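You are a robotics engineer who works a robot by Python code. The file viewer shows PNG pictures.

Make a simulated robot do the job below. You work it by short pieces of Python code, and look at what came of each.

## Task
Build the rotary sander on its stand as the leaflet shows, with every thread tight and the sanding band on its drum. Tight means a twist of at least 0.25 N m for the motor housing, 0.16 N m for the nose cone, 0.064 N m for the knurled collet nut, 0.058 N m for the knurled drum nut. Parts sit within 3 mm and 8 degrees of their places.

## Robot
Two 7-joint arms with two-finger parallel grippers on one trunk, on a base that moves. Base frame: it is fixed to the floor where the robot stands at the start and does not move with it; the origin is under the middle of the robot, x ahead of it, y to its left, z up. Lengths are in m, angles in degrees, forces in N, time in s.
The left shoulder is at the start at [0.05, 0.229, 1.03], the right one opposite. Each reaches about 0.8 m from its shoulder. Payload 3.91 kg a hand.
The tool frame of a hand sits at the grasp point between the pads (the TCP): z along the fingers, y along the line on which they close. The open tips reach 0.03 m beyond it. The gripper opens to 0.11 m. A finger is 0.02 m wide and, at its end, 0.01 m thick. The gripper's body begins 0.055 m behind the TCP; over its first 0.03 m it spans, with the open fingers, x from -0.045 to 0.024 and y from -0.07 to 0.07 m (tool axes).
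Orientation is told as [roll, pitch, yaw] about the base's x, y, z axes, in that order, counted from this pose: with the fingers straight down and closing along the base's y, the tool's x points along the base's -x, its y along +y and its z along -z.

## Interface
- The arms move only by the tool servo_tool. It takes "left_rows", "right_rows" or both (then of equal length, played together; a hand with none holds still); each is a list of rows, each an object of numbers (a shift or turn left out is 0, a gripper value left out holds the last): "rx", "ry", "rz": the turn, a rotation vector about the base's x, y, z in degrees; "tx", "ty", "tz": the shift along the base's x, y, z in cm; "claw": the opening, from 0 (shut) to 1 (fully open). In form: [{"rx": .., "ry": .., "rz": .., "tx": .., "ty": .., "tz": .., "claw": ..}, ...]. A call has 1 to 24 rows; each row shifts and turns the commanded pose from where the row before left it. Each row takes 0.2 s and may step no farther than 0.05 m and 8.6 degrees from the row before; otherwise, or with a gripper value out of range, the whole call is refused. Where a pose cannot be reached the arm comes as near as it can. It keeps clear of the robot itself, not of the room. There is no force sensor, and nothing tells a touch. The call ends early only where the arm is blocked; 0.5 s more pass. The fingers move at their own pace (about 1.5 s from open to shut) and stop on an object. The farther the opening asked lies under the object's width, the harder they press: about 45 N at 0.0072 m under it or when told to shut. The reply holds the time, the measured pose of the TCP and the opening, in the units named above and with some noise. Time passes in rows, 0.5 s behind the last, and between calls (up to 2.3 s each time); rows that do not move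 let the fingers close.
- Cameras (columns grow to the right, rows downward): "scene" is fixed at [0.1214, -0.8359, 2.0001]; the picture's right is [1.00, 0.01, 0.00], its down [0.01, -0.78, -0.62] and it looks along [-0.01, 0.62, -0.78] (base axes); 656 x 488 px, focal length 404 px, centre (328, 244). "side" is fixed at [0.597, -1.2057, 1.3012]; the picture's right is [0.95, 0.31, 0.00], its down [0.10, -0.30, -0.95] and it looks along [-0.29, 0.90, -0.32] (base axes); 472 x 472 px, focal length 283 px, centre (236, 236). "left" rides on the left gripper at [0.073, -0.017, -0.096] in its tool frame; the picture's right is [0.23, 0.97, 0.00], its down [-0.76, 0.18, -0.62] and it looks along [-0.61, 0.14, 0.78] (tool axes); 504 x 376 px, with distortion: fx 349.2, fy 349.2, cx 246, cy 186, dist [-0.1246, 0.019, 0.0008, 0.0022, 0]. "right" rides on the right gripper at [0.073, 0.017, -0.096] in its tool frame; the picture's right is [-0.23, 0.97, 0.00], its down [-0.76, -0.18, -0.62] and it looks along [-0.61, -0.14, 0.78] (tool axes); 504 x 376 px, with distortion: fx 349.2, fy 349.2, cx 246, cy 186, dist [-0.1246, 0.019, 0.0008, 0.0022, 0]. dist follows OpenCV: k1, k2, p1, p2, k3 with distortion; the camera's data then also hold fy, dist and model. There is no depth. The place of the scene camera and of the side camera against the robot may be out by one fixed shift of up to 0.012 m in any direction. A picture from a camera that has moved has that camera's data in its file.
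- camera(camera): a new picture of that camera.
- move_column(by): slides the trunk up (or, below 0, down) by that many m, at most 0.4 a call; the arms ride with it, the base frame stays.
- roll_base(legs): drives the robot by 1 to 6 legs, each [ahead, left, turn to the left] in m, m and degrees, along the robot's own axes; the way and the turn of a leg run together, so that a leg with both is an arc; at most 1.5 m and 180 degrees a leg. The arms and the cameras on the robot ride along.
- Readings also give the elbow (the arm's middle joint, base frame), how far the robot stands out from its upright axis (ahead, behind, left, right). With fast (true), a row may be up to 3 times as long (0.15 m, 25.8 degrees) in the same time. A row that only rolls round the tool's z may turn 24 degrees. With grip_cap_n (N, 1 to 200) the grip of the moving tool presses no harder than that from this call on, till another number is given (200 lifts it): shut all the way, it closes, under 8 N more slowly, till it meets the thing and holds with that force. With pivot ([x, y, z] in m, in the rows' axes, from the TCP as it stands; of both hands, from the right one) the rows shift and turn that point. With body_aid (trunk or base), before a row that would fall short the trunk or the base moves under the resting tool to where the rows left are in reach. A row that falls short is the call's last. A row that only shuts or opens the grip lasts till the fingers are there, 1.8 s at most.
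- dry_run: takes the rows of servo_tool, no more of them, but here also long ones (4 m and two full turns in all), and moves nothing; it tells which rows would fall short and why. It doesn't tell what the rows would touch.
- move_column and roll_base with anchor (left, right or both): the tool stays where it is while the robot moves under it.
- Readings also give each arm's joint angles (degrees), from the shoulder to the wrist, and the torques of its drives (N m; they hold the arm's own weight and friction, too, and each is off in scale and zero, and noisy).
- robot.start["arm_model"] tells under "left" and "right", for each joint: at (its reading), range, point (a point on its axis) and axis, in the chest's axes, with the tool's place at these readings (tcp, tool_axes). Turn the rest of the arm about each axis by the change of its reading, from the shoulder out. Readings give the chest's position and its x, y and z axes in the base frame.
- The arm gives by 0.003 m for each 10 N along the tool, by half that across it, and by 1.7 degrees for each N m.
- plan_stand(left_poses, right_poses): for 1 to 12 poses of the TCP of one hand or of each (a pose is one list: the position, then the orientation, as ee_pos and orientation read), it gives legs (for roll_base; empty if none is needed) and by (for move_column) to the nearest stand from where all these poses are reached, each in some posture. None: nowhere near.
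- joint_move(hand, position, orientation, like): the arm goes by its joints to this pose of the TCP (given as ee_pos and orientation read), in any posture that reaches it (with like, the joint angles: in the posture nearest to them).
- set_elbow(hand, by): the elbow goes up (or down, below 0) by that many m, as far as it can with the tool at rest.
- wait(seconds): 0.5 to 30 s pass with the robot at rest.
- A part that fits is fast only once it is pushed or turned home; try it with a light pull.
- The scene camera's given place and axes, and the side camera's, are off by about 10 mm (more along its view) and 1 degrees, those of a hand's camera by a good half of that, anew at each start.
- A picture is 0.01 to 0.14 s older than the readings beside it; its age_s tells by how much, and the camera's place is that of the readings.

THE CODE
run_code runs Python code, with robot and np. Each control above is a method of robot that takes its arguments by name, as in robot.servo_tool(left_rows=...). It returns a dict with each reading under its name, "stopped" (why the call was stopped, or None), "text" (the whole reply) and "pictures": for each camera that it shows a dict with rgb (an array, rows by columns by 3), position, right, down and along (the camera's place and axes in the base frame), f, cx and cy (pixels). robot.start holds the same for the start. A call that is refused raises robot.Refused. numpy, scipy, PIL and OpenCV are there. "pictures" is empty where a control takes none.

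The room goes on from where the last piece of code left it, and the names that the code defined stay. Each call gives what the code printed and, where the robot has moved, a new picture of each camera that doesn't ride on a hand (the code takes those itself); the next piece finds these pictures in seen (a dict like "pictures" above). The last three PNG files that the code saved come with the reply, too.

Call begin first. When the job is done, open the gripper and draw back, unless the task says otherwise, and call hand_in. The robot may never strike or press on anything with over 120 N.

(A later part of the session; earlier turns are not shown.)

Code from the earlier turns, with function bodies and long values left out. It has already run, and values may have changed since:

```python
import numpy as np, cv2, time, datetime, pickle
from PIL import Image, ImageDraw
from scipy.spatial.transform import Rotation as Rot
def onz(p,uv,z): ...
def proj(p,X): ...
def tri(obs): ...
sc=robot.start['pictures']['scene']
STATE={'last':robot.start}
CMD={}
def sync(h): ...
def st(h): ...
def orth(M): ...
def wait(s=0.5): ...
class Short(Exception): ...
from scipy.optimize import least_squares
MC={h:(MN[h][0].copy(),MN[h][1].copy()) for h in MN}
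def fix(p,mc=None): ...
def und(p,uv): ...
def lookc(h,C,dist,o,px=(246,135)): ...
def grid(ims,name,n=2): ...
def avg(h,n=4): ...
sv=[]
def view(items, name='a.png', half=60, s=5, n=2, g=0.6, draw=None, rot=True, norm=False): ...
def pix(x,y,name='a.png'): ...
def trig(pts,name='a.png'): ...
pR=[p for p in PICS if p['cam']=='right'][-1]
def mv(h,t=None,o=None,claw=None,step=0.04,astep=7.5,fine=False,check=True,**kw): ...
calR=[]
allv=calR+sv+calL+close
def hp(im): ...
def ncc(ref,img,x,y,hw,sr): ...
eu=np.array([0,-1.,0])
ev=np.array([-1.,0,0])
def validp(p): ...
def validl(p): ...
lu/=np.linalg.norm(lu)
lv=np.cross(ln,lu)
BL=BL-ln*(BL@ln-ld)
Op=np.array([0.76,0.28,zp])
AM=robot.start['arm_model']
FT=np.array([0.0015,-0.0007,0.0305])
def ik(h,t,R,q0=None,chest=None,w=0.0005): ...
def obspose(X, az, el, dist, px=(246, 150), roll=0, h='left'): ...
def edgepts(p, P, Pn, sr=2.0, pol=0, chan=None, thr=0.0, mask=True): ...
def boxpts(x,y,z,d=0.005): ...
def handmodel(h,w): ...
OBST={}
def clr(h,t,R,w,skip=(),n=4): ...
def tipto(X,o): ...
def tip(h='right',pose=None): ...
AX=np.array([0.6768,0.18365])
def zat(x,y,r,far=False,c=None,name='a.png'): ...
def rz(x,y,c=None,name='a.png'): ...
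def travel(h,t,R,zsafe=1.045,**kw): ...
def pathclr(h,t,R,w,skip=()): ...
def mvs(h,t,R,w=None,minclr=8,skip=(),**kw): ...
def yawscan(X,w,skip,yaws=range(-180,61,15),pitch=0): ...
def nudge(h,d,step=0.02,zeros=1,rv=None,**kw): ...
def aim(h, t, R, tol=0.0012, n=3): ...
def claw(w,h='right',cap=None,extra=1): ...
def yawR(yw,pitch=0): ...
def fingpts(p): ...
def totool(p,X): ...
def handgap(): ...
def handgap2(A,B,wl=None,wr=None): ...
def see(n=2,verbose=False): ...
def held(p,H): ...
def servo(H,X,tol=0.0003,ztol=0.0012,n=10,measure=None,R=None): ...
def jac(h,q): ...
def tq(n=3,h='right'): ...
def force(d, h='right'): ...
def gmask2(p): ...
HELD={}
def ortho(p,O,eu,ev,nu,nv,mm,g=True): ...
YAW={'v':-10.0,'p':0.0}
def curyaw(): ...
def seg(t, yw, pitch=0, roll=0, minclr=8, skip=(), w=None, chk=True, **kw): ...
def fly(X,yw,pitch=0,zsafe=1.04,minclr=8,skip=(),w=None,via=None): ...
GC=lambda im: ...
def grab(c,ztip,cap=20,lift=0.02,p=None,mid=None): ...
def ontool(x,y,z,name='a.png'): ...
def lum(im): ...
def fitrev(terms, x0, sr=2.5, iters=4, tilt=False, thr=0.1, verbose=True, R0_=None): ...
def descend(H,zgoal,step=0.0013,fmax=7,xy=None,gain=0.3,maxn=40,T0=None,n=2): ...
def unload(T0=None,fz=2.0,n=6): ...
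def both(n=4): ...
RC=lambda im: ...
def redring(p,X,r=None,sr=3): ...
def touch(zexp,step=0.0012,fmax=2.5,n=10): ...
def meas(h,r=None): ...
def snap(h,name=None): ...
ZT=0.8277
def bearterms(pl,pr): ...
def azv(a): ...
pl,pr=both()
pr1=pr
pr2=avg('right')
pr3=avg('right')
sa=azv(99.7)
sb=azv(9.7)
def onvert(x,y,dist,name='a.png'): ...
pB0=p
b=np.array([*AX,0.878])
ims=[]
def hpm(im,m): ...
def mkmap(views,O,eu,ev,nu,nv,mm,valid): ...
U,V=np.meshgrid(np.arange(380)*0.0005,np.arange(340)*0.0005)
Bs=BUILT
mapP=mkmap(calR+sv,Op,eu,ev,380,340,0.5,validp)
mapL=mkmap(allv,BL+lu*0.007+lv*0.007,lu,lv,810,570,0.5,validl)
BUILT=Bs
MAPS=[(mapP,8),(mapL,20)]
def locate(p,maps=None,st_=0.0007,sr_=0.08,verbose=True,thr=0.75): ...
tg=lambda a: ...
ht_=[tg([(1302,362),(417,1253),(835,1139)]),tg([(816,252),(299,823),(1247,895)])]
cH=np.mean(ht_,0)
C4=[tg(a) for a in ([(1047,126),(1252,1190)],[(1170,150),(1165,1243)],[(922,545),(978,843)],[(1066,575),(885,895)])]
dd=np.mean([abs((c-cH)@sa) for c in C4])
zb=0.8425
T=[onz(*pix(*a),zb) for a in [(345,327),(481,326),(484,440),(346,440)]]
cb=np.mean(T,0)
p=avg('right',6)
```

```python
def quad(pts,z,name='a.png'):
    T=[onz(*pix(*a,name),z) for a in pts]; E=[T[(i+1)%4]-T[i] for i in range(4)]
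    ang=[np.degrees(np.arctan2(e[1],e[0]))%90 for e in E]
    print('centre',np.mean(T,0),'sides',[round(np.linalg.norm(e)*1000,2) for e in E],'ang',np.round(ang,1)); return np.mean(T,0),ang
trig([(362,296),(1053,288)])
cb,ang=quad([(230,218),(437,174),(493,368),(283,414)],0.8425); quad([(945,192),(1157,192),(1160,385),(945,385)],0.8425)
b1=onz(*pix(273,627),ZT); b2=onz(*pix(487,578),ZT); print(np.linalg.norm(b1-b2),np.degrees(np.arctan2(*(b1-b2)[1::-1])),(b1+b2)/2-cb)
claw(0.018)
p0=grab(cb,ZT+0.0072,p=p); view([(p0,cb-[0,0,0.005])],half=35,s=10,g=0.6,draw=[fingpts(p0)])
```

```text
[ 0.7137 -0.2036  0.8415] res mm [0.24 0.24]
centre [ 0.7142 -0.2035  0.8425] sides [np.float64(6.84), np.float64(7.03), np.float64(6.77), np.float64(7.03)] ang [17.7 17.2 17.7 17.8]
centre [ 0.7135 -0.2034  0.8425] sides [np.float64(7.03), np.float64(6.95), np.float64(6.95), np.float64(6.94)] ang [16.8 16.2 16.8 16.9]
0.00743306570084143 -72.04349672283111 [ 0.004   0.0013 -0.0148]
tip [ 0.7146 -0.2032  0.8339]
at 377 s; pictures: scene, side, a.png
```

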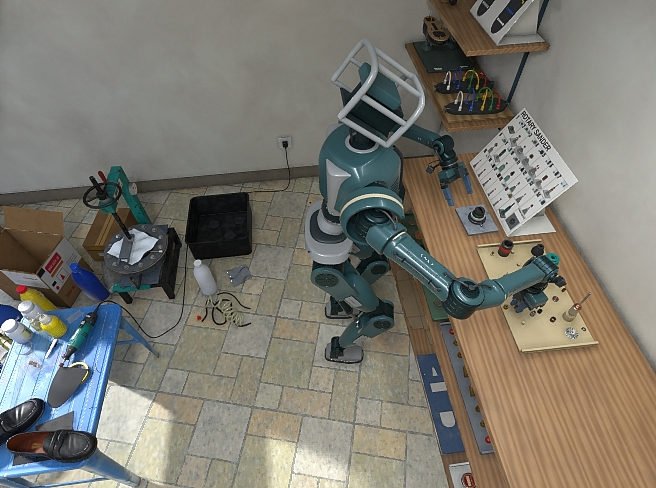

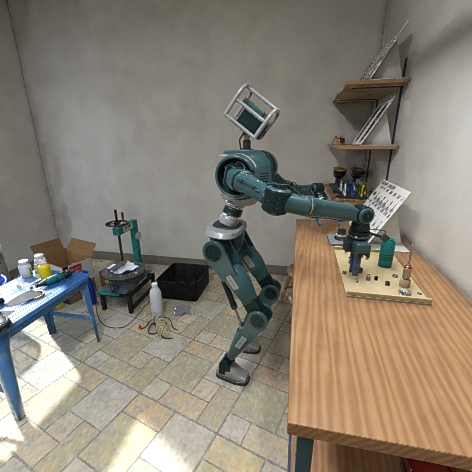

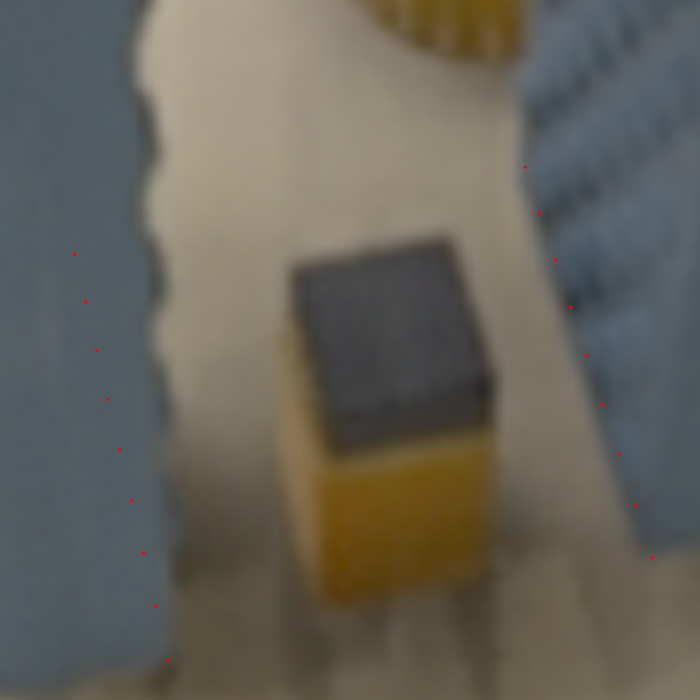

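```python
print(claw(0,cap=12,extra=3)); nudge('right',[0,0,0.025],step=0.01); del OBST['brushB']
H=np.array([FT[0],FT[1],FT[2]-0.0078]); HELD['right']=[(H,0.006,H[2],H[2]+0.014)]
cS=np.array([0.6768,0.1838,0]); PK=[(cS-sa*0.0112)[:2],(cS+sa*0.0112)[:2]]
fly([*PK[0],0.896],-260.3,zsafe=0.97); print(handgap())
pl,pr=both(6); b=held(pr,H)
def boxdraw(c,a,z0,z1,ang=9.7):
    u=azv(ang);v=azv(ang+90); C=[np.array([c[0],c[1],0])+a*(i*u+j*v) for i,j in((1,1),(1,-1),(-1,-1),(-1,1))]
    P=[]
    for i in range(4):
        for z in(z0,z1): P+=[C[i]+(C[(i+1)%4]-C[i])*s+[0,0,z] for s in np.linspace(0,1,5)[:-1]]
    return np.array(P)
view([(pl,b-[0,0,0.012]),(pr,b-[0,0,0.012])],half=35,s=10,g=0.6,draw=[boxdraw(b,0.00375,b[2]-0.003,b[2]-0.014),boxdraw(b,0.0034,b[2],b[2]),boxdraw(PK[0],0.00415,0.8793,0.8793)])
```

```text
0.0067
right t 386.4 pos [0.6787 0.1765 0.9268] ori [-0.5, 0.0, 99.3] w 0.0067 err mm [0. 0. 0.] deg [ 0.1 -0.5 -0.4] q [83.8, 1.0, -88.1, 68.5, -96.8, 89.2, 148.1]
56.4
 loc [167, 35] corr mm [-0.43 -1.56 -0.46] deg [-0.04 -0.04 -0.05] med px 0.14
 loc [67, 25] corr mm [-1.18  0.02 -0.11] deg [-0.02  0.02  0.04] med px 0.22
at 386 s; pictures: scene, side, a.png
```

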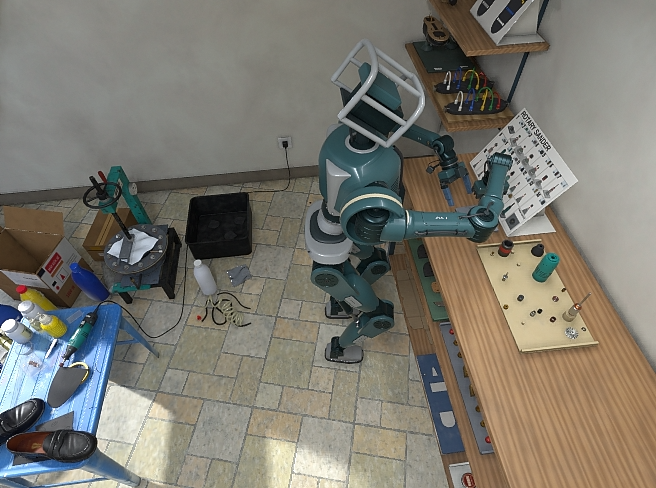

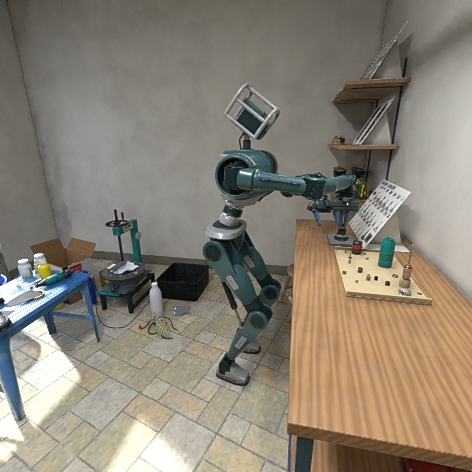

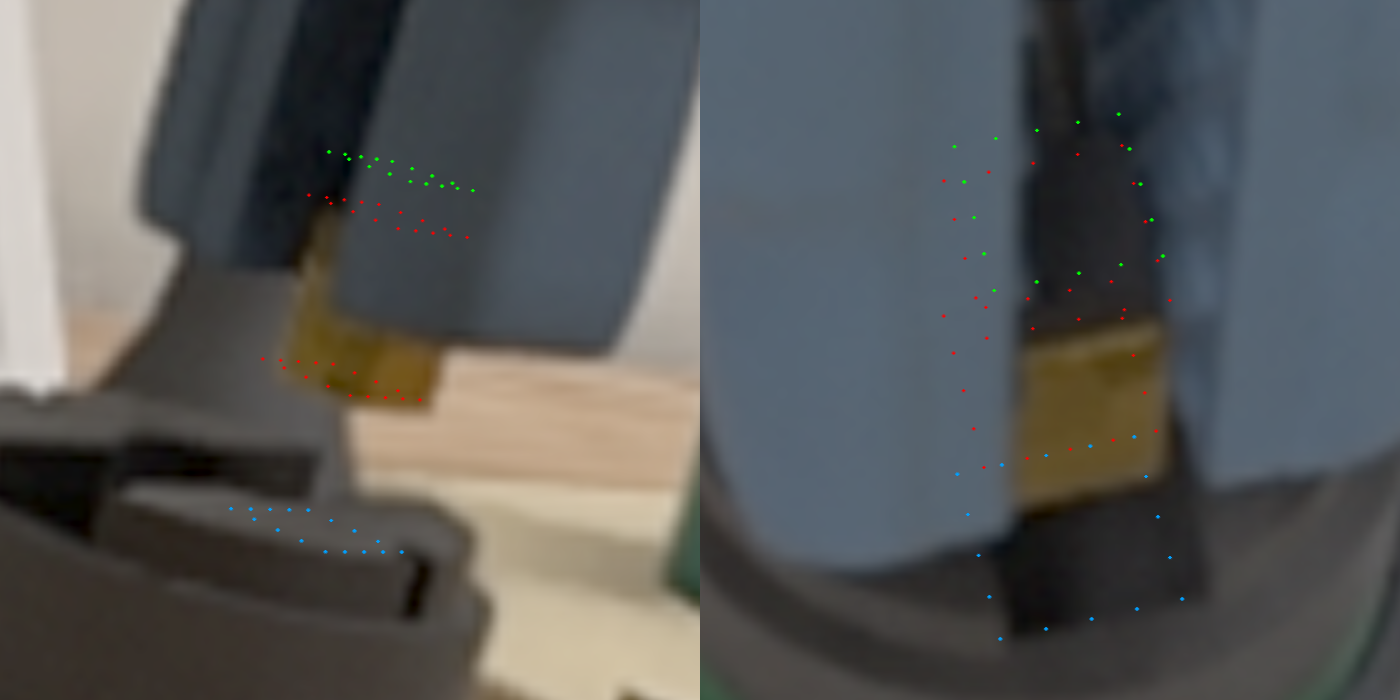

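```python
def fitcorners(obs,c0,a,ang0=9.7,name='a.png'):
    O=[(pix(x,y,name),az) for (x,y),az in obs]
    def f(c): return np.concatenate([proj(q,c+a*np.sqrt(2)*azv(az+ang0))[0]-uv for (q,uv),az in O])
    s=least_squares(f,c0,x_scale=0.001); print(s.x,s.fun.round(2)); return s.x
cbot=fitcorners([((432,411),225),((352,403),135),((275,372),45),((1167,472),315)],b-[0,0,0.014],0.00375)
Hb=totool(pr,cbot); print(Hb-FT)
lat=lambda X:(round(float((X[:2]-AX)@sb[:2]*1000),2),round(float((X[:2]-AX)@sa[:2]*1000),2))
print('walls',[lat(onz(*pix(*a),0.8833)) for a in [(1178,430),(1203,560),(997,560),(1007,610)]],'end',[lat(onz(*pix(*a),0.8793)) for a in [(1012,640),(1100,620),(1195,600)]])
print([[lat(onz(*pix(*a,'c.png'),0.8833)) for a in pts] for pts in ([(1030,150),(1012,215),(1165,180),(1153,245),(960,400),(925,520),(1090,490),(1072,560)],[(110,1017),(240,990),(440,947),(550,922),(130,1135),(260,1108),(460,1070),(570,1043)],[(1000,860),(1050,918),(890,910),(940,990),(1160,1060),(1240,1165),(1100,1170)])])
```

```text
[0.6781 0.1738 0.8891] [ 0.35  0.04 -0.76 -0.37  0.25  0.19 -0.1   0.12]
[ 0.0016 -0.0001  0.007 ]
walls [(5.45, -9.05), (4.84, -15.43), (-3.87, -13.36), (-4.0, -15.76)] end [(-3.62, -15.4), (0.39, -15.37), (4.73, -15.41)]
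[[(-4.17, 11.1), (-4.11, 6.07), (4.88, 11.06), (5.14, 6.16), (-4.01, -7.36), (-4.01, -15.45), (5.04, -11.15), (5.02, -15.72)], [(-3.04, -14.85), (-3.14, -6.42), (-3.35, 6.81), (-3.53, 14.25), (5.17, -15.04), (5.13, -6.86), (5.36, 5.87), (5.11, 13.1)], [(-3.32, -11.14), (-3.69, -5.71), (4.78, -11.87), (5.13, -5.16), (-3.88, 6.52), (-3.94, 14.99), (3.44, 10.57)]]
at 386 s; pictures: none, as the robot has not moved
```

```python
PK=[AX+sb[:2]*0.00055-sa[:2]*0.0110,AX+sb[:2]*0.00055+sa[:2]*0.0112]
R=yawR(-260.3)
p=servo(Hb,[*PK[0],0.8858],R=R,n=14)
p=descend(Hb,0.8757,fmax=3.5,xy=PK[0])
pl,pr=both(); b=held(pr,Hb)
view([(pl,b+[0,0,0.006]),(pr,b+[0,0,0.006])],half=35,s=7,g=0.6)
```

```text
err mm [ 1.06 -0.89 -3.28] [-0.07  0.39  0.41]
  err mm [0.69 0.32 0.47] [ 0.41 -0.06 -0.17]
  err mm [-0.44 -0.2  -0.81] 
  err mm [-0.75 -1.05 -1.04] 
  err mm [ 0.41 -0.33  0.77] 
  err mm [ 0.33 -0.    0.5 ] 
  err mm [-0.44  0.04 -1.71] 
  err mm [ 0.44  0.6  -0.23] 
  err mm [ 0.34 -0.01  0.16] 
  err mm [ 0.33 -0.01  0.07] 
  err mm [ 0.41 -1.05 -0.91] 
  err mm [-0.23 -0.56 -0.94] 
  err mm [-0.16  0.89  1.25] 
  err mm [0.64 0.3  0.01] 
  not within tol
  at [-0.75 -0.54] z 0.88626 lag -0.0 F [0. 0. 0.] w 0.0067
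  at [ 0.11 -0.45] z 0.88521 lag 0.2 F [ 0.1  0.2 -0.3] w 0.0067
  at [ 1.08 -0.46] z 0.88321 lag -0.4 F [ 0.2  0.2 -0.3] w 0.0067
  at [ 1.06 -0.44] z 0.88214 lag -0.2 F [ 0.2  0.2 -0.7] w 0.0067
  at [-0.03 -0.42] z 0.88006 lag -1.0 F [ 0.2  0.1 -0.7] w 0.0067
  at [ 0.01 -0.46] z 0.87898 lag -0.8 F [ 0.3  0.3 -0.6] w 0.0067
  at [-0.01 -0.41] z 0.87794 lag -0.5 F [ 0.3  0.2 -0.8] w 0.0067
  at [-0.04 -0.84] z 0.87714 lag -0.0 F [ 0.2  0.2 -1.8] w 0.0067
  at [-0.   -0.47] z 0.87716 lag 1.3 F [ 0.2  1.4 -4.7] w 0.0067
  blocked
 loc [169, 39] corr mm [-0.4  -1.4  -0.43] deg [-0.03 -0.03 -0.04] med px 0.14
 loc [82, 20] corr mm [-0.51  0.75 -0.01] deg [-0.01 -0.02  0.01] med px 0.23
at 403 s; pictures: scene, side, a.png
```

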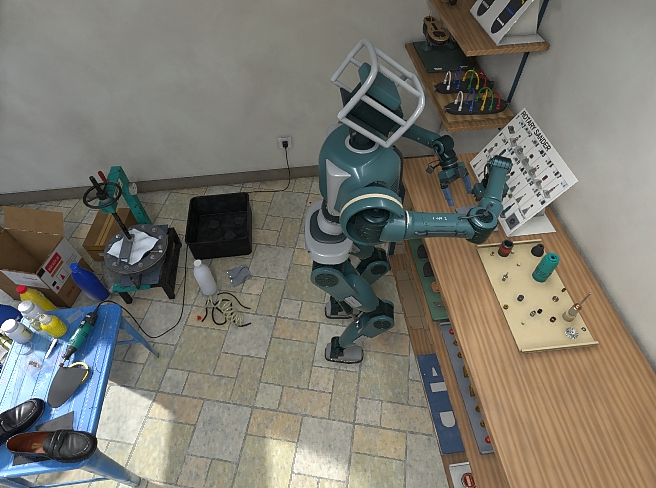

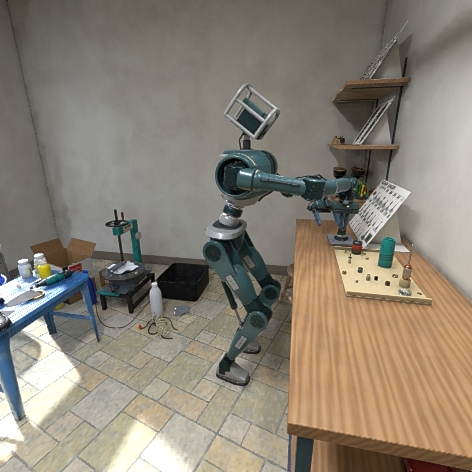

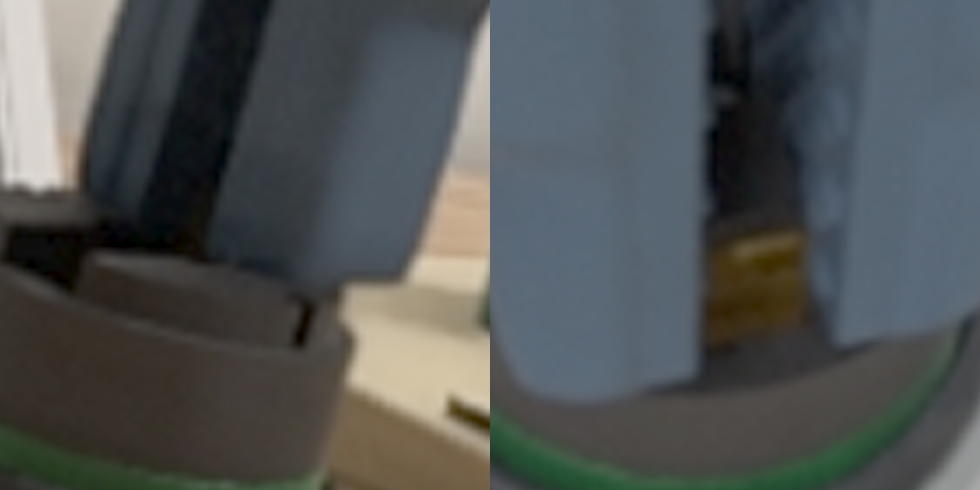

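```python
lib15=r'''
OFF={'s':[]}
def cmdpt(H): return CMD['right'][0]+CMD['right'][1]@H
def servo(H,X,tol=0.00035,ztol=0.0012,n=8,nmin=4,R=None,measure=None):
    # learn the mean offset between command and real place, and put the command on the target less that offset
    X=np.array(X,float); S=[]; sg=1; RS=[]
    for i in range(n):
        p=see(); cur=held(p,H) if measure is None else measure(p); e=X-cur
        if np.linalg.norm(e)>0.004: S=[]
        S.append(cur-cmdpt(H)); o=np.mean(S[-6:],0); OFF['o']=o; OFF['n']=len(S)
        RS.append(Rot.from_matrix(p['tcp'][1]@CMD['right'][1].T).as_rotvec()); rv=None
        if R is not None:
            rv=Rot.from_matrix(R@(Rot.from_rotvec(np.mean(RS,0)).as_matrix()@CMD['right'][1]).T).as_rotvec(degrees=True)
            if np.linalg.norm(rv)<0.2: rv=None
        print('  err',(e*1000).round(2),end='')
        if len(S)>=nmin and np.linalg.norm(e[:2])<tol and abs(e[2])<ztol: break
        if i==n-1: break
        d=X-o-cmdpt(H)
        if np.linalg.norm(e)>0.004: S=[]
        elif np.linalg.norm(d)<0.0013: d[2]=0.0013*(np.sign(d[2]) or 1)
        if rv is not None:
            R1=Rot.from_rotvec(rv,degrees=True).as_matrix()@CMD['right'][1]; d=d+CMD['right'][1]@H-R1@H
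        nudge('right',d,step=0.01,rv=rv)
    print(); return p
def descend(H,zgoal,step=0.0013,fmax=7,xy=None,maxn=40,T0=None,n=2,learn=True,gain=None):
    xy=AX if xy is None else xy
    if T0 is None: T0=tq(4); STATE['T0']=T0
    else: learn=False
    p=see(); z0=held(p,H)[2]; c0=CMD['right'][0][2]; F=np.zeros(3); o=OFF['o'].copy(); k=min(OFF['n'],4)
    for i in range(maxn):
        cur=held(p,H); zc=z0+CMD['right'][0][2]-c0
        print('  at',((cur[:2]-xy)*1000).round(2),'z',cur[2].round(5),'lag',round((cur[2]-zc)*1000,1),'F',F.round(1),'w',p['w'])
        if cur[2]<=zgoal+0.0002: print('  reached'); break
        if F[2]<-fmax or cur[2]-zc>0.003+fmax*0.0006: print('  blocked'); break
        e=np.zeros(2)
        if learn:
            if i and np.linalg.norm(F)<1.2: k=min(k+1,5); o+=(cur-cmdpt(H)-o)/k
            e=xy-o[:2]-cmdpt(H)[:2]
        nudge('right',[e[0],e[1],-step]); F=force(tq(n)-T0); p=see()
    OFF['o']=o
    return p
'''
open('lib15.py','w').write(lib15); exec(lib15)
unload(fz=0.5); claw(0.014,extra=3); HELD['right']=[]; nudge('right',[0,0,0.016],step=0.004); claw(0.03)
pl,pr=both(6); b=np.array([*PK[0],0.8893])
view([(pl,b-[0,0,0.006]),(pr,b-[0,0,0.006])],half=35,s=9,g=0.6,draw=[boxdraw(b,0.00375,b[2]-0.003,b[2]-0.003),boxdraw(b,0.0034,b[2],b[2])])
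```

```text
unload F [ 0.4  1.4 -4.6]
  unload F [ 0.1  0.5 -3.3]
  unload F [ 0.2  0.2 -0.3]
 loc [165, 36] corr mm [-0.4  -1.46 -0.47] deg [-0.04 -0.04 -0.05] med px 0.16
 loc [56, 19] corr mm [-0.48  0.83  0.29] deg [-0.01 -0.02  0.07] med px 0.21
at 410 s; pictures: scene, side, a.png
```

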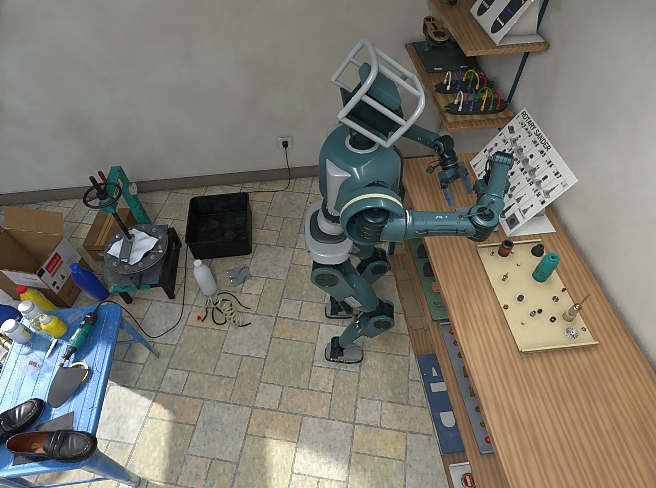

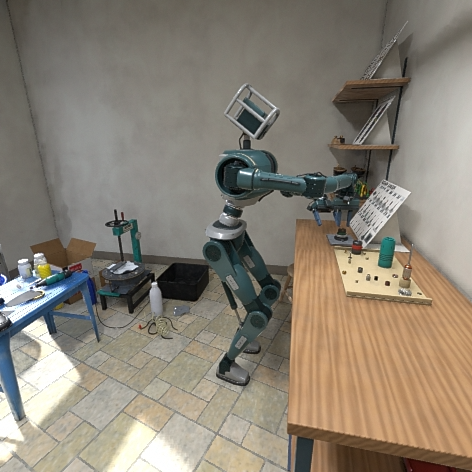

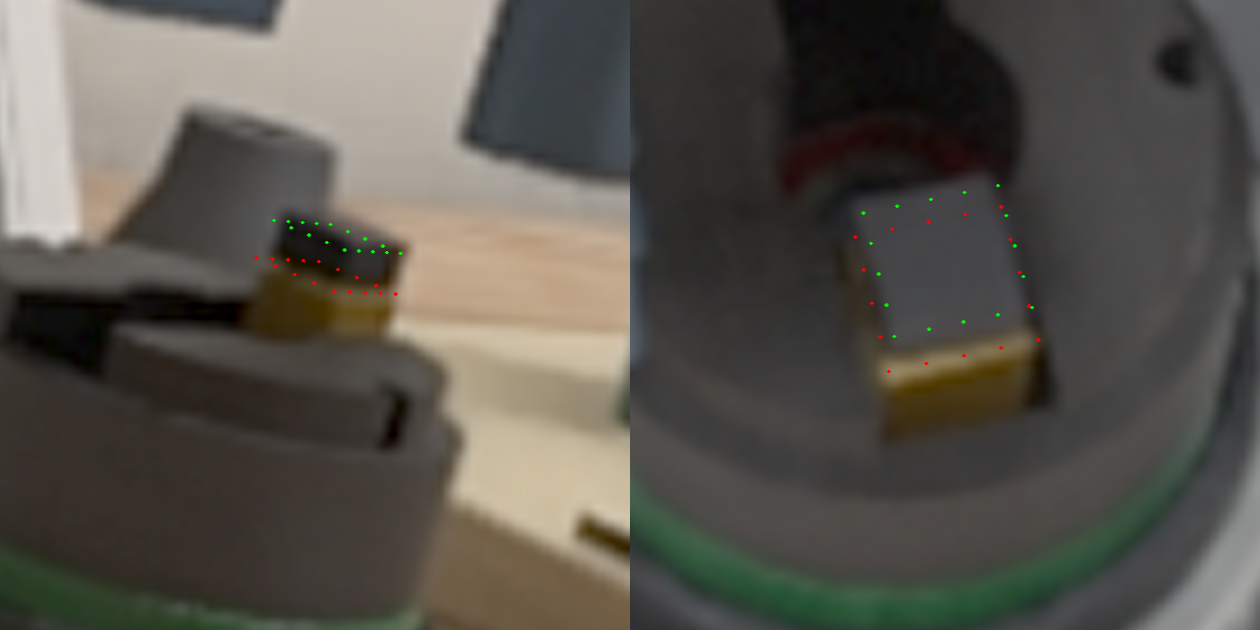

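```python
OBST['stack']=(*AX,0.027,0.89)
seg(tipto([0.66,0.12,0.96],yawR(-120))[0],-120)
print(robot.plan_stand(right_poses=[[0.906,-0.283,0.858,0,0,-90],[0.893,-0.143,0.865,0,0,-70],[0.677,0.183,0.92,0,0,-180],[0.677,0.183,1.12,0,0,-180]]))
for uv in [(398,160),(420,247),(440,330),(478,487)]: print(uv,onz(sc,uv,0.822))
# the legs, from the fixed cameras now
s3=snap('side'); c3=snap('scene')
Image.fromarray(np.hstack([cv2.resize(c3['rgb'][230:400,290:480],None,fx=4,fy=4,interpolation=cv2.INTER_CUBIC),cv2.resize(s3['rgb'][230:400,190:320],None,fx=4,fy=4,interpolation=cv2.INTER_CUBIC)])).save('a.png')
```

```text
{'stopped': None, 'text': 'legs: [[0.0, -0.15, 0.0], [0.0, 0.0, 60.0]]\nby: -0.1', 'legs': [[0.0, -0.15, 0.0], [0.0, 0.0, 60.0]], 'by': -0.1, 'pictures': {}}
(398, 160) [0.4134 0.5784 0.822 ]
(420, 247) [0.4489 0.0871 0.822 ]
(440, 330) [ 0.4699 -0.2479  0.822 ]
(478, 487) [ 0.4975 -0.6796  0.822 ]
at 415 s; pictures: scene, side, a.png
```

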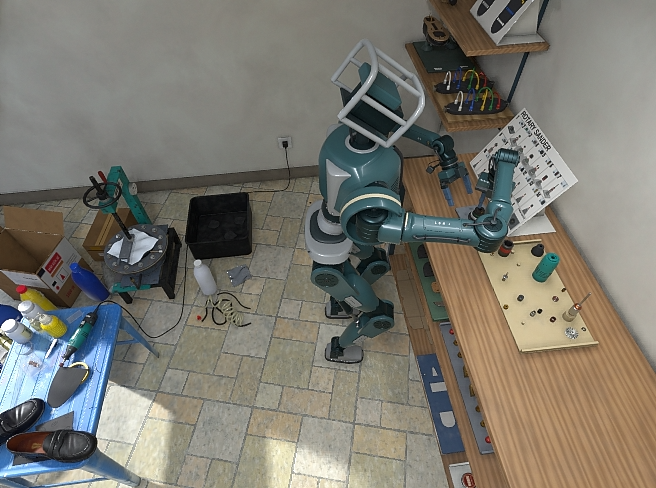

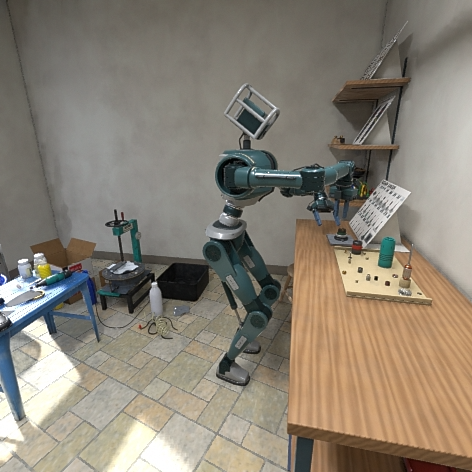

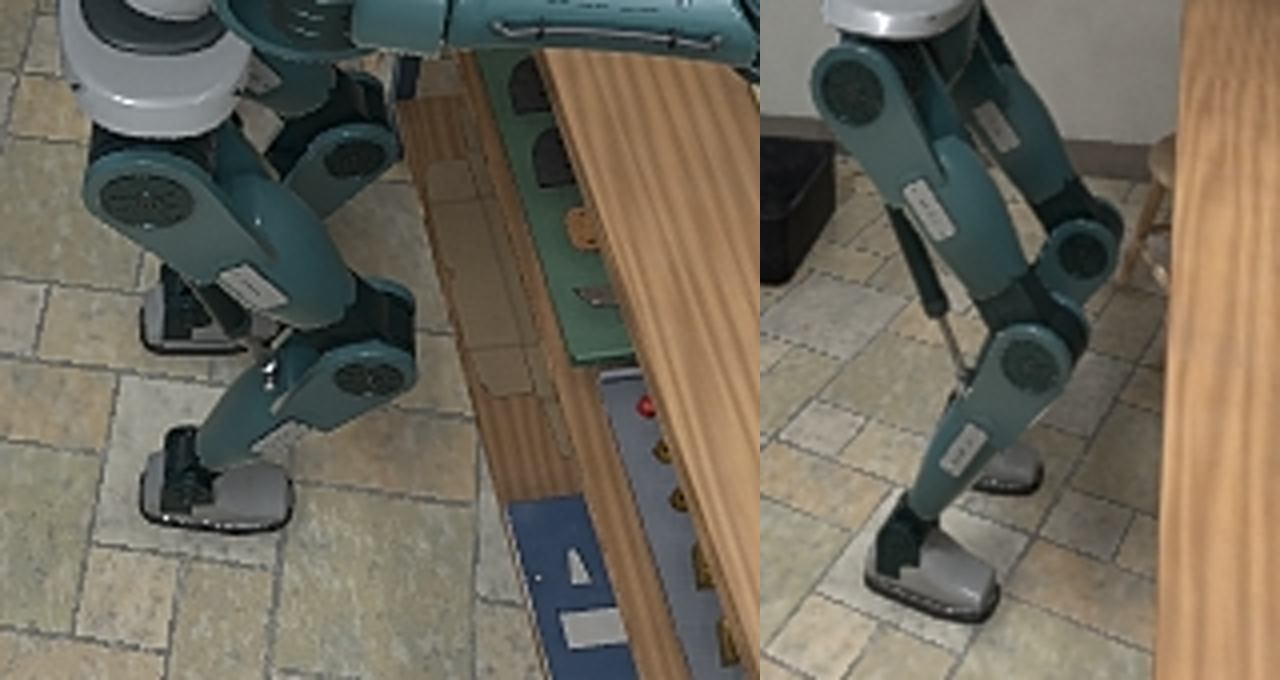

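```python
cs=lambda x,y:(290+(x+.5)/4-.5,230+(y+.5)/4-.5); ss=lambda x,y:(190+(x-760+.5)/4-.5,230+(y+.5)/4-.5)
b0=np.array(STATE['last']['robot x, y, heading'][:2]+[0])
for nm,a,b_ in [('knee centre',(370,378),(1033,360)),('knee front',(417,372),(1070,368)),('toe',(292,515),(998,605)),('hip',(147,200),(853,90))]:
    X,e=tri([(c3,cs(*a)),(s3,ss(*b_))]); print(nm,X-b0,e)
R0p=dict(position=np.array([0.3062,-0.1542,1.1855]),right=np.array([0.2287,0.9735,-0.0002]),down=np.array([0.7611,-0.1786,0.6235]),along=np.array([0.607,-0.1428,-0.7817]),f=349.2,fy=349.2,cx=246.,cy=186.,dist=pR['dist'])
print('red ball',tri([(R0p,(288,83)),(c3,cs(647,406))]),'tray corner',tri([(R0p,(301,58)),(c3,cs(599,373))]),'blue corner',tri([(R0p,(285,1)),(c3,cs(507,502))]))
Image.open('right.png').crop((0,0,504,210)).resize((1512,630),Image.LANCZOS).save('a.png')
```

```text
knee centre [ 0.1532 -0.177   0.4709] [0.0018 0.0018]
knee front [ 0.2008 -0.1688  0.4658] [0.0051 0.0051]
toe [ 0.1043 -0.1468  0.0415] [0.0011 0.0011]
hip [-0.0781 -0.1716  0.7952] [0.0012 0.0012]
red ball (array([ 0.574 , -0.1338,  0.5769]), array([0.011, 0.011])) tray corner (array([ 0.5289, -0.1055,  0.59  ]), array([0.0116, 0.0116])) blue corner (array([ 0.4924, -0.1004,  0.2777]), array([0.0133, 0.0133]))
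at 415 s; pictures: a.png
```

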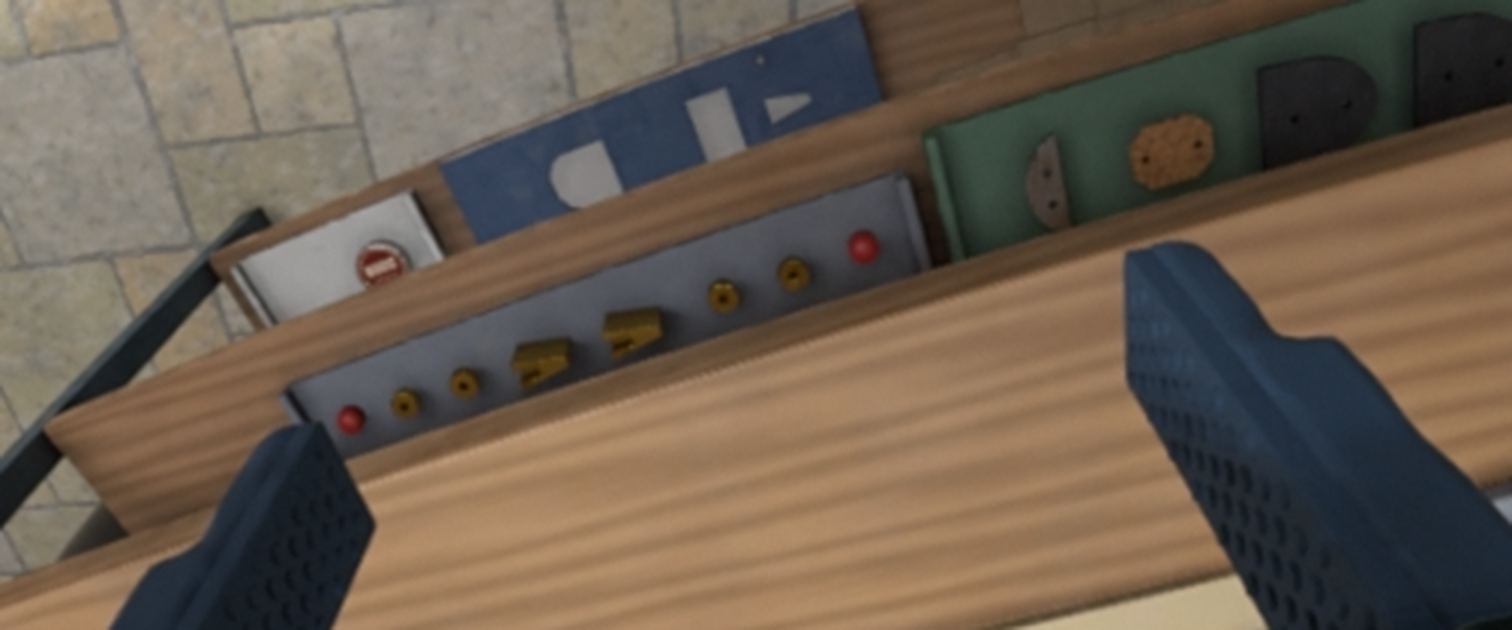

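```python
def chestnow():
    r=STATE['last']; return np.array(r['chest position']),orth(np.array(r['chest axes']).T)
def fk(h,q,chest=None):
    m=AM[h]; R=np.eye(3); t=np.zeros(3); pts=[]
    for i in range(7):
        a=np.array(m['axis'][i]); a=a/np.linalg.norm(a); P=np.array(m['point'][i]); pts.append(R@P+t)
        Ri=Rot.from_rotvec(a*np.radians(q[i]-m['at'][i])).as_matrix(); t=t+R@(P-Ri@P); R=R@Ri
    c,C=chestnow() if chest is None else chest
    return C@(R@np.array(m['tcp'])+t)+c,C@R@orth(np.array(m['tool_axes']).T),np.array(pts)@C.T+c
for hd,bx,by in [(35,0.175,0.02),(30,0.18,0.03)]:
    ch=(np.array([bx,by,1.148]),Rot.from_euler('z',hd,degrees=True).as_matrix()); print(hd)
    for nm,X,yw in [('washer',[0.906,-0.283,0.828],-150),('brushA',[0.893,-0.143,0.834],-150),('nose',[0.853,0.02,0.84],-150),('stand',[*AX,0.89],-230),('top',[*AX,1.1],-230)]:
        q,e=ik('right',*tipto(X,yawR(yw)),[85,50,-90,60,-90,85,-140-yw-30],ch); print(' ',nm,q.round(0),round(e,2),fk('right',q,ch)[2][3])
    for az in (125,137,150):
      for z in (0.89,1.06):
        t_,R_=obspose([*AX,z],az,15,0.225,px=(246,165)); q,e=ik('left',t_,R_,[80,40,-80,80,-80,60,-160],ch); print('  obs',az,z,q.round(0),round(e,2),fk('left',q,ch)[2][3])
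```

```text
35
  washer [ 75.  69. -90.  41. -83.  77. -24.] 0.0 [ 0.6121 -0.2978  1.1145]
  brushA [ 79.  64. -91.  58. -88.  78.  -1.] 0.0 [ 0.6268 -0.271   1.1171]
  nose [ 81.  49. -91.  65. -92.  80.  21.] 0.0 [ 0.6503 -0.1979  1.1128]
  stand [ 85.  34. -90.  89. -94.  87. 140.] 0.0 [ 0.6563 -0.1154  1.1263]
  top [109.  30. -88.  80. -75. 104. 137.] 0.0 [ 0.6416 -0.1037  1.2409]
  obs 125 0.89 [ 110.    3. -145.   72. -162.  -43.  -95.] 1.63 [0.3261 0.4105 1.2362]
  obs 125 1.06 [  93.   23.  -78.   99.  -90.   60. -170.] 10.79 [0.264  0.489  1.1688]
  obs 137 0.89 [ 105.   18. -124.  100.  -90.   16. -170.] 5.39 [0.2783 0.4704 1.2122]
  obs 137 1.06 [  89.   23.  -73.   99.  -90.   66. -170.] 6.18 [0.2652 0.4889 1.1502]
  obs 150 0.89 [  95.   23. -110.  100.  -90.   29. -170.] 1.03 [0.2646 0.4888 1.1651]
  obs 150 1.06 [  87.   23.  -70.   99.  -90.   68. -170.] 1.12 [0.2656 0.4885 1.1401]
30
  washer [ 76.  61. -89.  36. -85.  78. -26.] 0.0 [ 0.6105 -0.2867  1.1081]
  brushA [ 79.  56. -91.  54. -89.  79.  -2.] 0.0 [ 0.6222 -0.2632  1.1126]
  nose [ 81.  42. -91.  61. -92.  81.  19.] 0.0 [ 0.6424 -0.191   1.1101]
  stand [ 85.  28. -90.  86. -94.  87. 138.] 0.0 [ 0.6463 -0.1146  1.1257]
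  top [109.  25. -88.  77. -75. 104. 135.] 0.0 [ 0.6304 -0.103   1.2442]
  obs 125 0.89 [ 112.   10. -145.   81. -162.  -37.  -97.] 1.94 [0.3391 0.4373 1.2458]
  obs 125 1.06 [  89.   28.  -72.  102.  -90.   67. -170.] 9.59 [0.2896 0.5058 1.1496]
  obs 137 0.89 [ 105.   24. -125.  104.  -90.   17. -170.] 4.32 [0.2965 0.4921 1.213 ]
  obs 137 1.06 [  86.   28.  -68.  103.  -90.   69. -170.] 4.96 [0.2878 0.5068 1.1366]
  obs 150 0.89 [  88.   31. -102.  104.  -95.   36. -170.] 0.0 [0.2749 0.5154 1.1347]
  obs 150 1.06 [  92.   31.  -76.  103.  -85.   63. -170.] 0.0 [0.2769 0.5141 1.1625]
at 415 s; pictures: none, as the robot has not moved
```

```python
t,R=CMD['left']; mv('left',t+0.06*azv(137)+[0,0,0.10]); mv('left',[0.53,0.33,1.08],[0,-25,-10])
seg([0.64,0.0,1.08],-120)
r=robot.roll_base(legs=[[-0.004,-0.097,0],[0,0,30]]); STATE['last']=r; print(r['text']); wait(1); sync('left'); sync('right'); YAW['v']=-90; print(curyaw())
```

```text
t: 422.7
left_ee_pos: [0.3728, 0.3776, 1.0817]
left_orientation: [0.0, -25.1, 20.2]
left_gripper_width: 0.1101
left_joint angles: [72.3, 57.7, -42.8, 141.9, -95.0, 108.3, -114.6]
left_joint torques: [7.49, 2.14, 4.08, -0.55, -0.36, -0.16, 0.06]
left_elbow: [0.1301, 0.5567, 1.1113]
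right_ee_pos: [0.6355, 0.1473, 1.0807]
right_orientation: [-0.3, 0.3, -90.0]
right_gripper_width: 0.0307
right_joint angles: [100.3, 32.6, -81.8, 96.1, -79.4, 102.3, 5.5]
right_joint torques: [11.01, 0.39, 9.64, -1.05, -0.28, -0.09, 0.08]
right_elbow: [0.6461, -0.1474, 1.2016]
trunk travel left (down, up): [-0.371, 0.132]
robot x, y, heading: [0.1822, 0.0258, 30.0]
stands out: [0.534, 0.295, 0.552, 0.443]
chest position: [0.1801, 0.0248, 1.1509]
chest axes: [[0.8654, 0.501, 0.0001], [-0.501, 0.8654, -0.0005], [-0.0003, 0.0004, 1.0]]
-89.9972074505144
at 424 s; pictures: scene, side
```

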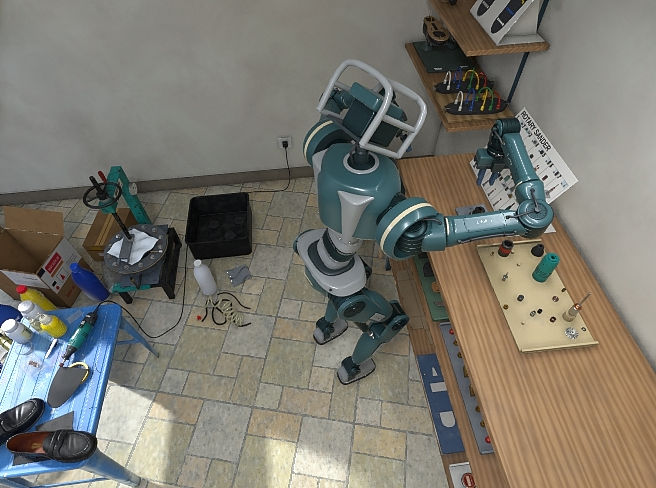

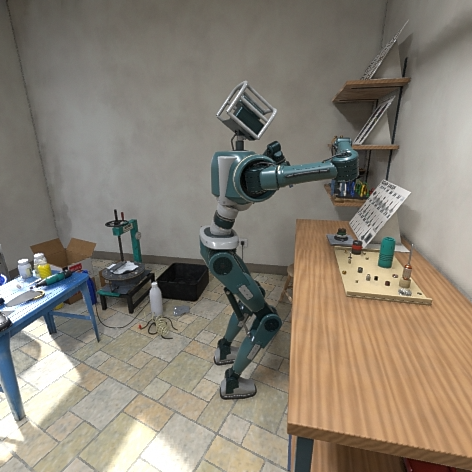

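```python
a=meas('right')[0]; nudge('right',[0.01,0,0]); print(meas('right')[0]-a)
seg([0.70,-0.02,1.05],-120)
def observe(z,az=150,el=15,dist=0.225,px=(246,165)):
    t_,R_=obspose([*AX,z],az,el,dist,px=px); g=handgap2((t_,R_),meas('right'))
    if g<15: print('hands too near',g); raise Short()
    mv('left',t_,R_); aim('left',t_,R_,tol=0.003); st('left')
observe(0.93,dist=0.31); observe(0.888)
pl=avg('left'); locate(pl)
view([(pl,[*AX,0.88])],'b.png',half=60,s=4,g=0.7)
OBST['brushA']=(0.893,-0.1428,0.006,0.842)
t_,R_=lookc('right',[0.893,-0.143,0.835],0.25,yawR(-170),px=(246,130)); print(t_,clr('right',t_,R_,0.03),ik('right',t_,R_))
yawscan([0.893,-0.143,0.834],0.018,['brushA'],range(-300,-10,15))
```

```text
[ 0.0098  0.     -0.0006]
extra {'left hand out of reach, approached as far as the arm can': 'row 8 (row 8: joint 7 at its end (1 is at the shoulder); short by 0.006 m and 2.0 degrees)'}
left t 431.2 pos [0.5206 0.2822 0.9889] ori [-8.8, -41.2, -29.3] w 0.1101 err mm [0. 0. 0.] deg [-0.1 -0.3  0.8] q [89.7, 48.8, -94.8, 119.4, -90.8, 43.7, -172.8]
left t 433.8 pos [0.5936 0.244  0.9243] ori [-9.1, -40.8, -30.0] w 0.1101 err mm [0. 0. 0.] deg [-0.1  0.2 -0.1] q [87.4, 31.4, -103.8, 102.4, -93.1, 34.1, -173.2]
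 loc [172, 53] corr mm [ 0.04  0.76 -0.77] deg [ 0.02 -0.02 -0.  ] med px 0.12
[ 0.9425 -0.1432  0.9566] [(61.4, 'body', 'shaft'), (73.1, 'fing', 'housing'), (82.4, 'body', 'housing'), (84.8, 'fing', 'arm')] (array([ 87.4653,  42.3413, -85.2198,  26.2109, -93.5798,  89.6731,   3.8611]), np.float64(0.00038357290583982816))
-300 [(-8.1, 'body', 'housing'), (23.3, 'cam', 'shaft'), (25.2, 'fing', 'bearA')] ik 0.0 [ 75.  55. -85.  53. -93.  79. 148.]
-285 [(-8.7, 'body', 'housing'), (-1.9, 'cam', 'shaft'), (20.4, 'fing', 'bearA')] ik 0.0 [ 75.  55. -85.  53. -93.  79. 133.]
-270 [(-4.4, 'body', 'housing'), (-0.7, 'cam', 'shaft'), (17.1, 'fing', 'bearA')] ik 0.0 [ 75.  55. -85.  54. -93.  79. 119.]
-255 [(-1.7, 'body', 'housing'), (1.8, 'cam', 'shaft'), (16.4, 'fing', 'bearA')] ik 0.0 [ 75.  55. -85.  54. -93.  79. 104.]
-240 [(6.5, 'body', 'housing'), (18.2, 'fing', 'bearA'), (22.1, 'cam', 'shaft')] ik 0.0 [ 75.  55. -85.  54. -93.  79.  89.]
-225 [(9.2, 'body', 'housing'), (18.6, 'fing', 'bearA'), (22.8, 'body', 'arm')] ik 0.0 [ 75.  55. -85.  54. -93.  79.  74.]
-210 [(6.1, 'body', 'housing'), (16.6, 'fing', 'bearA'), (21.1, 'body', 'arm')] ik 0.0 [ 75.  55. -85.  54. -92.  79.  59.]
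-195 [(-2.3, 'body', 'housing'), (16.7, 'fing', 'bearA'), (24.4, 'body', 'arm')] ik 0.0 [ 75.  55. -85.  54. -92.  79.  44.]
-180 [(-2.7, 'body', 'housing'), (19.4, 'fing', 'bearA'), (22.2, 'body', 'arm')] ik 0.0 [ 75.  55. -85.  54. -92.  79.  28.]
-165 [(-8.6, 'body', 'housing'), (20.1, 'body', 'arm'), (24.0, 'fing', 'bearA')] ik 0.0 [ 75.  55. -85.  54. -92.  79.  13.]
-150 [(-6.2, 'body', 'housing'), (27.7, 'fing', 'bearA'), (28.3, 'body', 'arm')] ik 0.0 [ 75.  55. -85.  54. -92.  79.  -2.]
-135 [(-3.7, 'body', 'housing'), (28.3, 'fing', 'bearA'), (33.7, 'fing', 'housing')] ik 0.0 [ 75.  55. -85.  54. -92.  79. -17.]
-120 [(-6.6, 'body', 'housing'), (25.2, 'fing', 'bearA'), (31.7, 'fing', 'housing')] ik 0.0 [ 75.  55. -85.  53. -92.  79. -32.]
-105 [(-5.5, 'body', 'housing'), (20.4, 'fing', 'bearA'), (31.6, 'fing', 'housing')] ik 0.0 [ 75.  55. -85.  53. -92.  79. -47.]
-90 [(9.1, 'body', 'housing'), (17.1, 'fing', 'bearA'), (32.4, 'cam', 'housing')] ik 0.0 [ 75.  55. -85.  53. -92.  79. -62.]
-75 [(16.2, 'cam', 'housing'), (16.4, 'fing', 'bearA'), (22.3, 'body', 'housing')] ik 0.0 [ 75.  55. -85.  53. -92.  79. -77.]
-60 [(8.7, 'cam', 'housing'), (18.2, 'fing', 'bearA'), (30.5, 'body', 'housing')] ik 0.0 [ 75.  55. -85.  53. -92.  79. -92.]
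-45 [(8.7, 'cam', 'housing'), (18.6, 'fing', 'bearA'), (21.8, 'body', 'arm')] ik 0.0 [  75.   55.  -85.   53.  -92.   79. -107.]
-30 [(8.7, 'cam', 'housing'), (16.6, 'fing', 'bearA'), (22.1, 'body', 'arm')] ik 0.0 [  75.   55.  -85.   53.  -92.   79. -122.]
-15 [(8.7, 'cam', 'housing'), (16.7, 'fing', 'bearA'), (21.5, 'body', 'housing')] ik 0.0 [  75.   55.  -85.   53.  -92.   79. -137.]
at 434 s; pictures: scene, side, b.png
```

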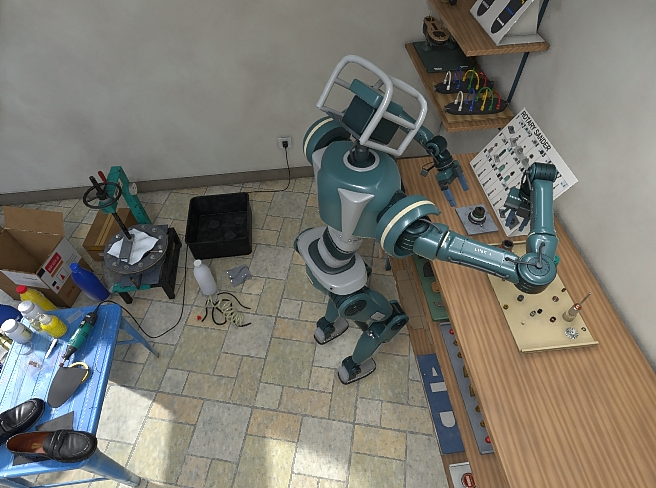

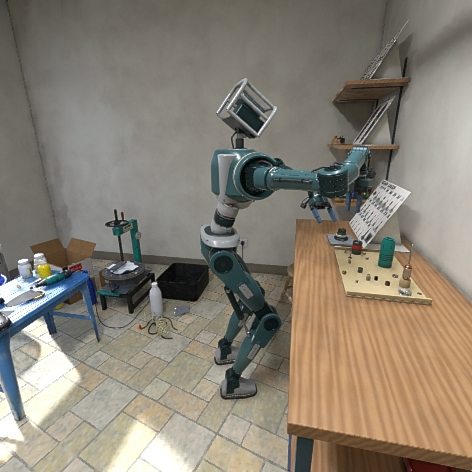

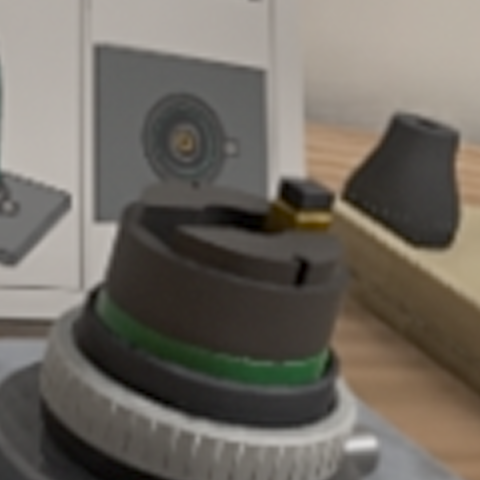

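```python
fly([0.893,-0.143,0.868],-70,zsafe=1.04,w=0.024); p=avg('right',6)
view([(p,[0.893,-0.143,0.837])],half=45,s=9,g=0.7,draw=[fingpts(p)])
```

```text
right t 441.7 pos [ 0.8919 -0.1457  0.8972] ori [-0.3, 0.0, -70.0] w 0.0251 err mm [0. 0. 0.] deg [-0.1  0.3 -0. ] q [76.0, 55.9, -78.8, 54.6, -96.0, 85.5, -81.7]
at 442 s; pictures: scene, side, a.png
```

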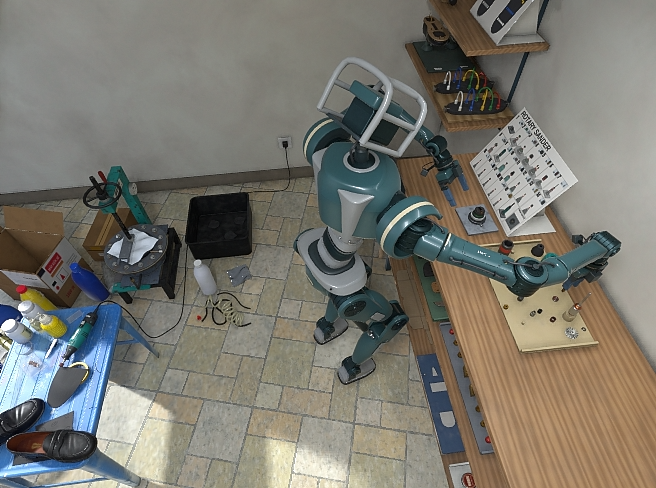

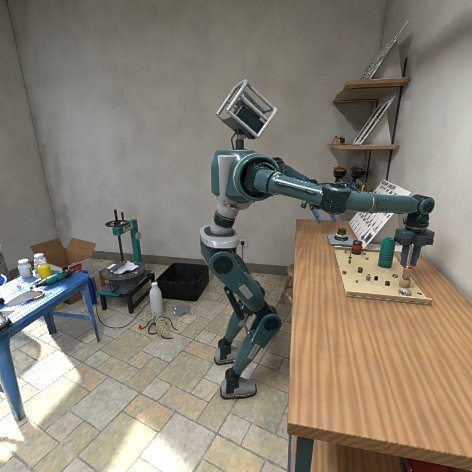

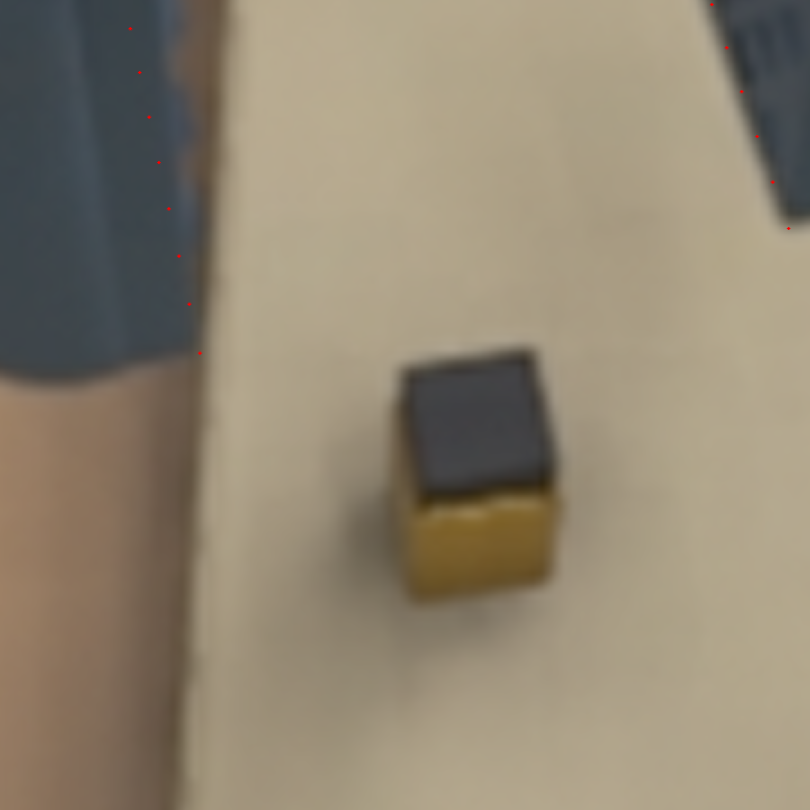

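```python
cb,ang=quad([(401,367),(534,348),(555,463),(419,484)],ZT+0.0142); yw=np.mean(ang)-90; print(yw,clr('right',*tipto([cb[0],cb[1],ZT+0.0075],yawR(yw)),0.018,['brushA']))
t,R=tipto([cb[0],cb[1],0.856],yawR(yw)); seg(t,yw); claw(0.018); aim('right',t,R); p=avg('right',2)
p0=grab(cb,ZT+0.0078,p=p); view([(p0,cb-[0,0,0.005])],half=35,s=10,g=0.6,draw=[fingpts(p0)])
```

```text
centre [ 0.889  -0.1406  0.8419] sides [np.float64(7.04), np.float64(6.51), np.float64(7.05), np.float64(6.57)] ang [15.9 14.9 16.3 14.8]
-74.50976128679306 [(13.9, 'cam', 'housing'), (15.1, 'fing', 'bearA'), (19.3, 'body', 'housing'), (35.1, 'fing', 'housing')]
tip [ 0.8881 -0.1421  0.8344]
at 449 s; pictures: scene, side, a.png
```

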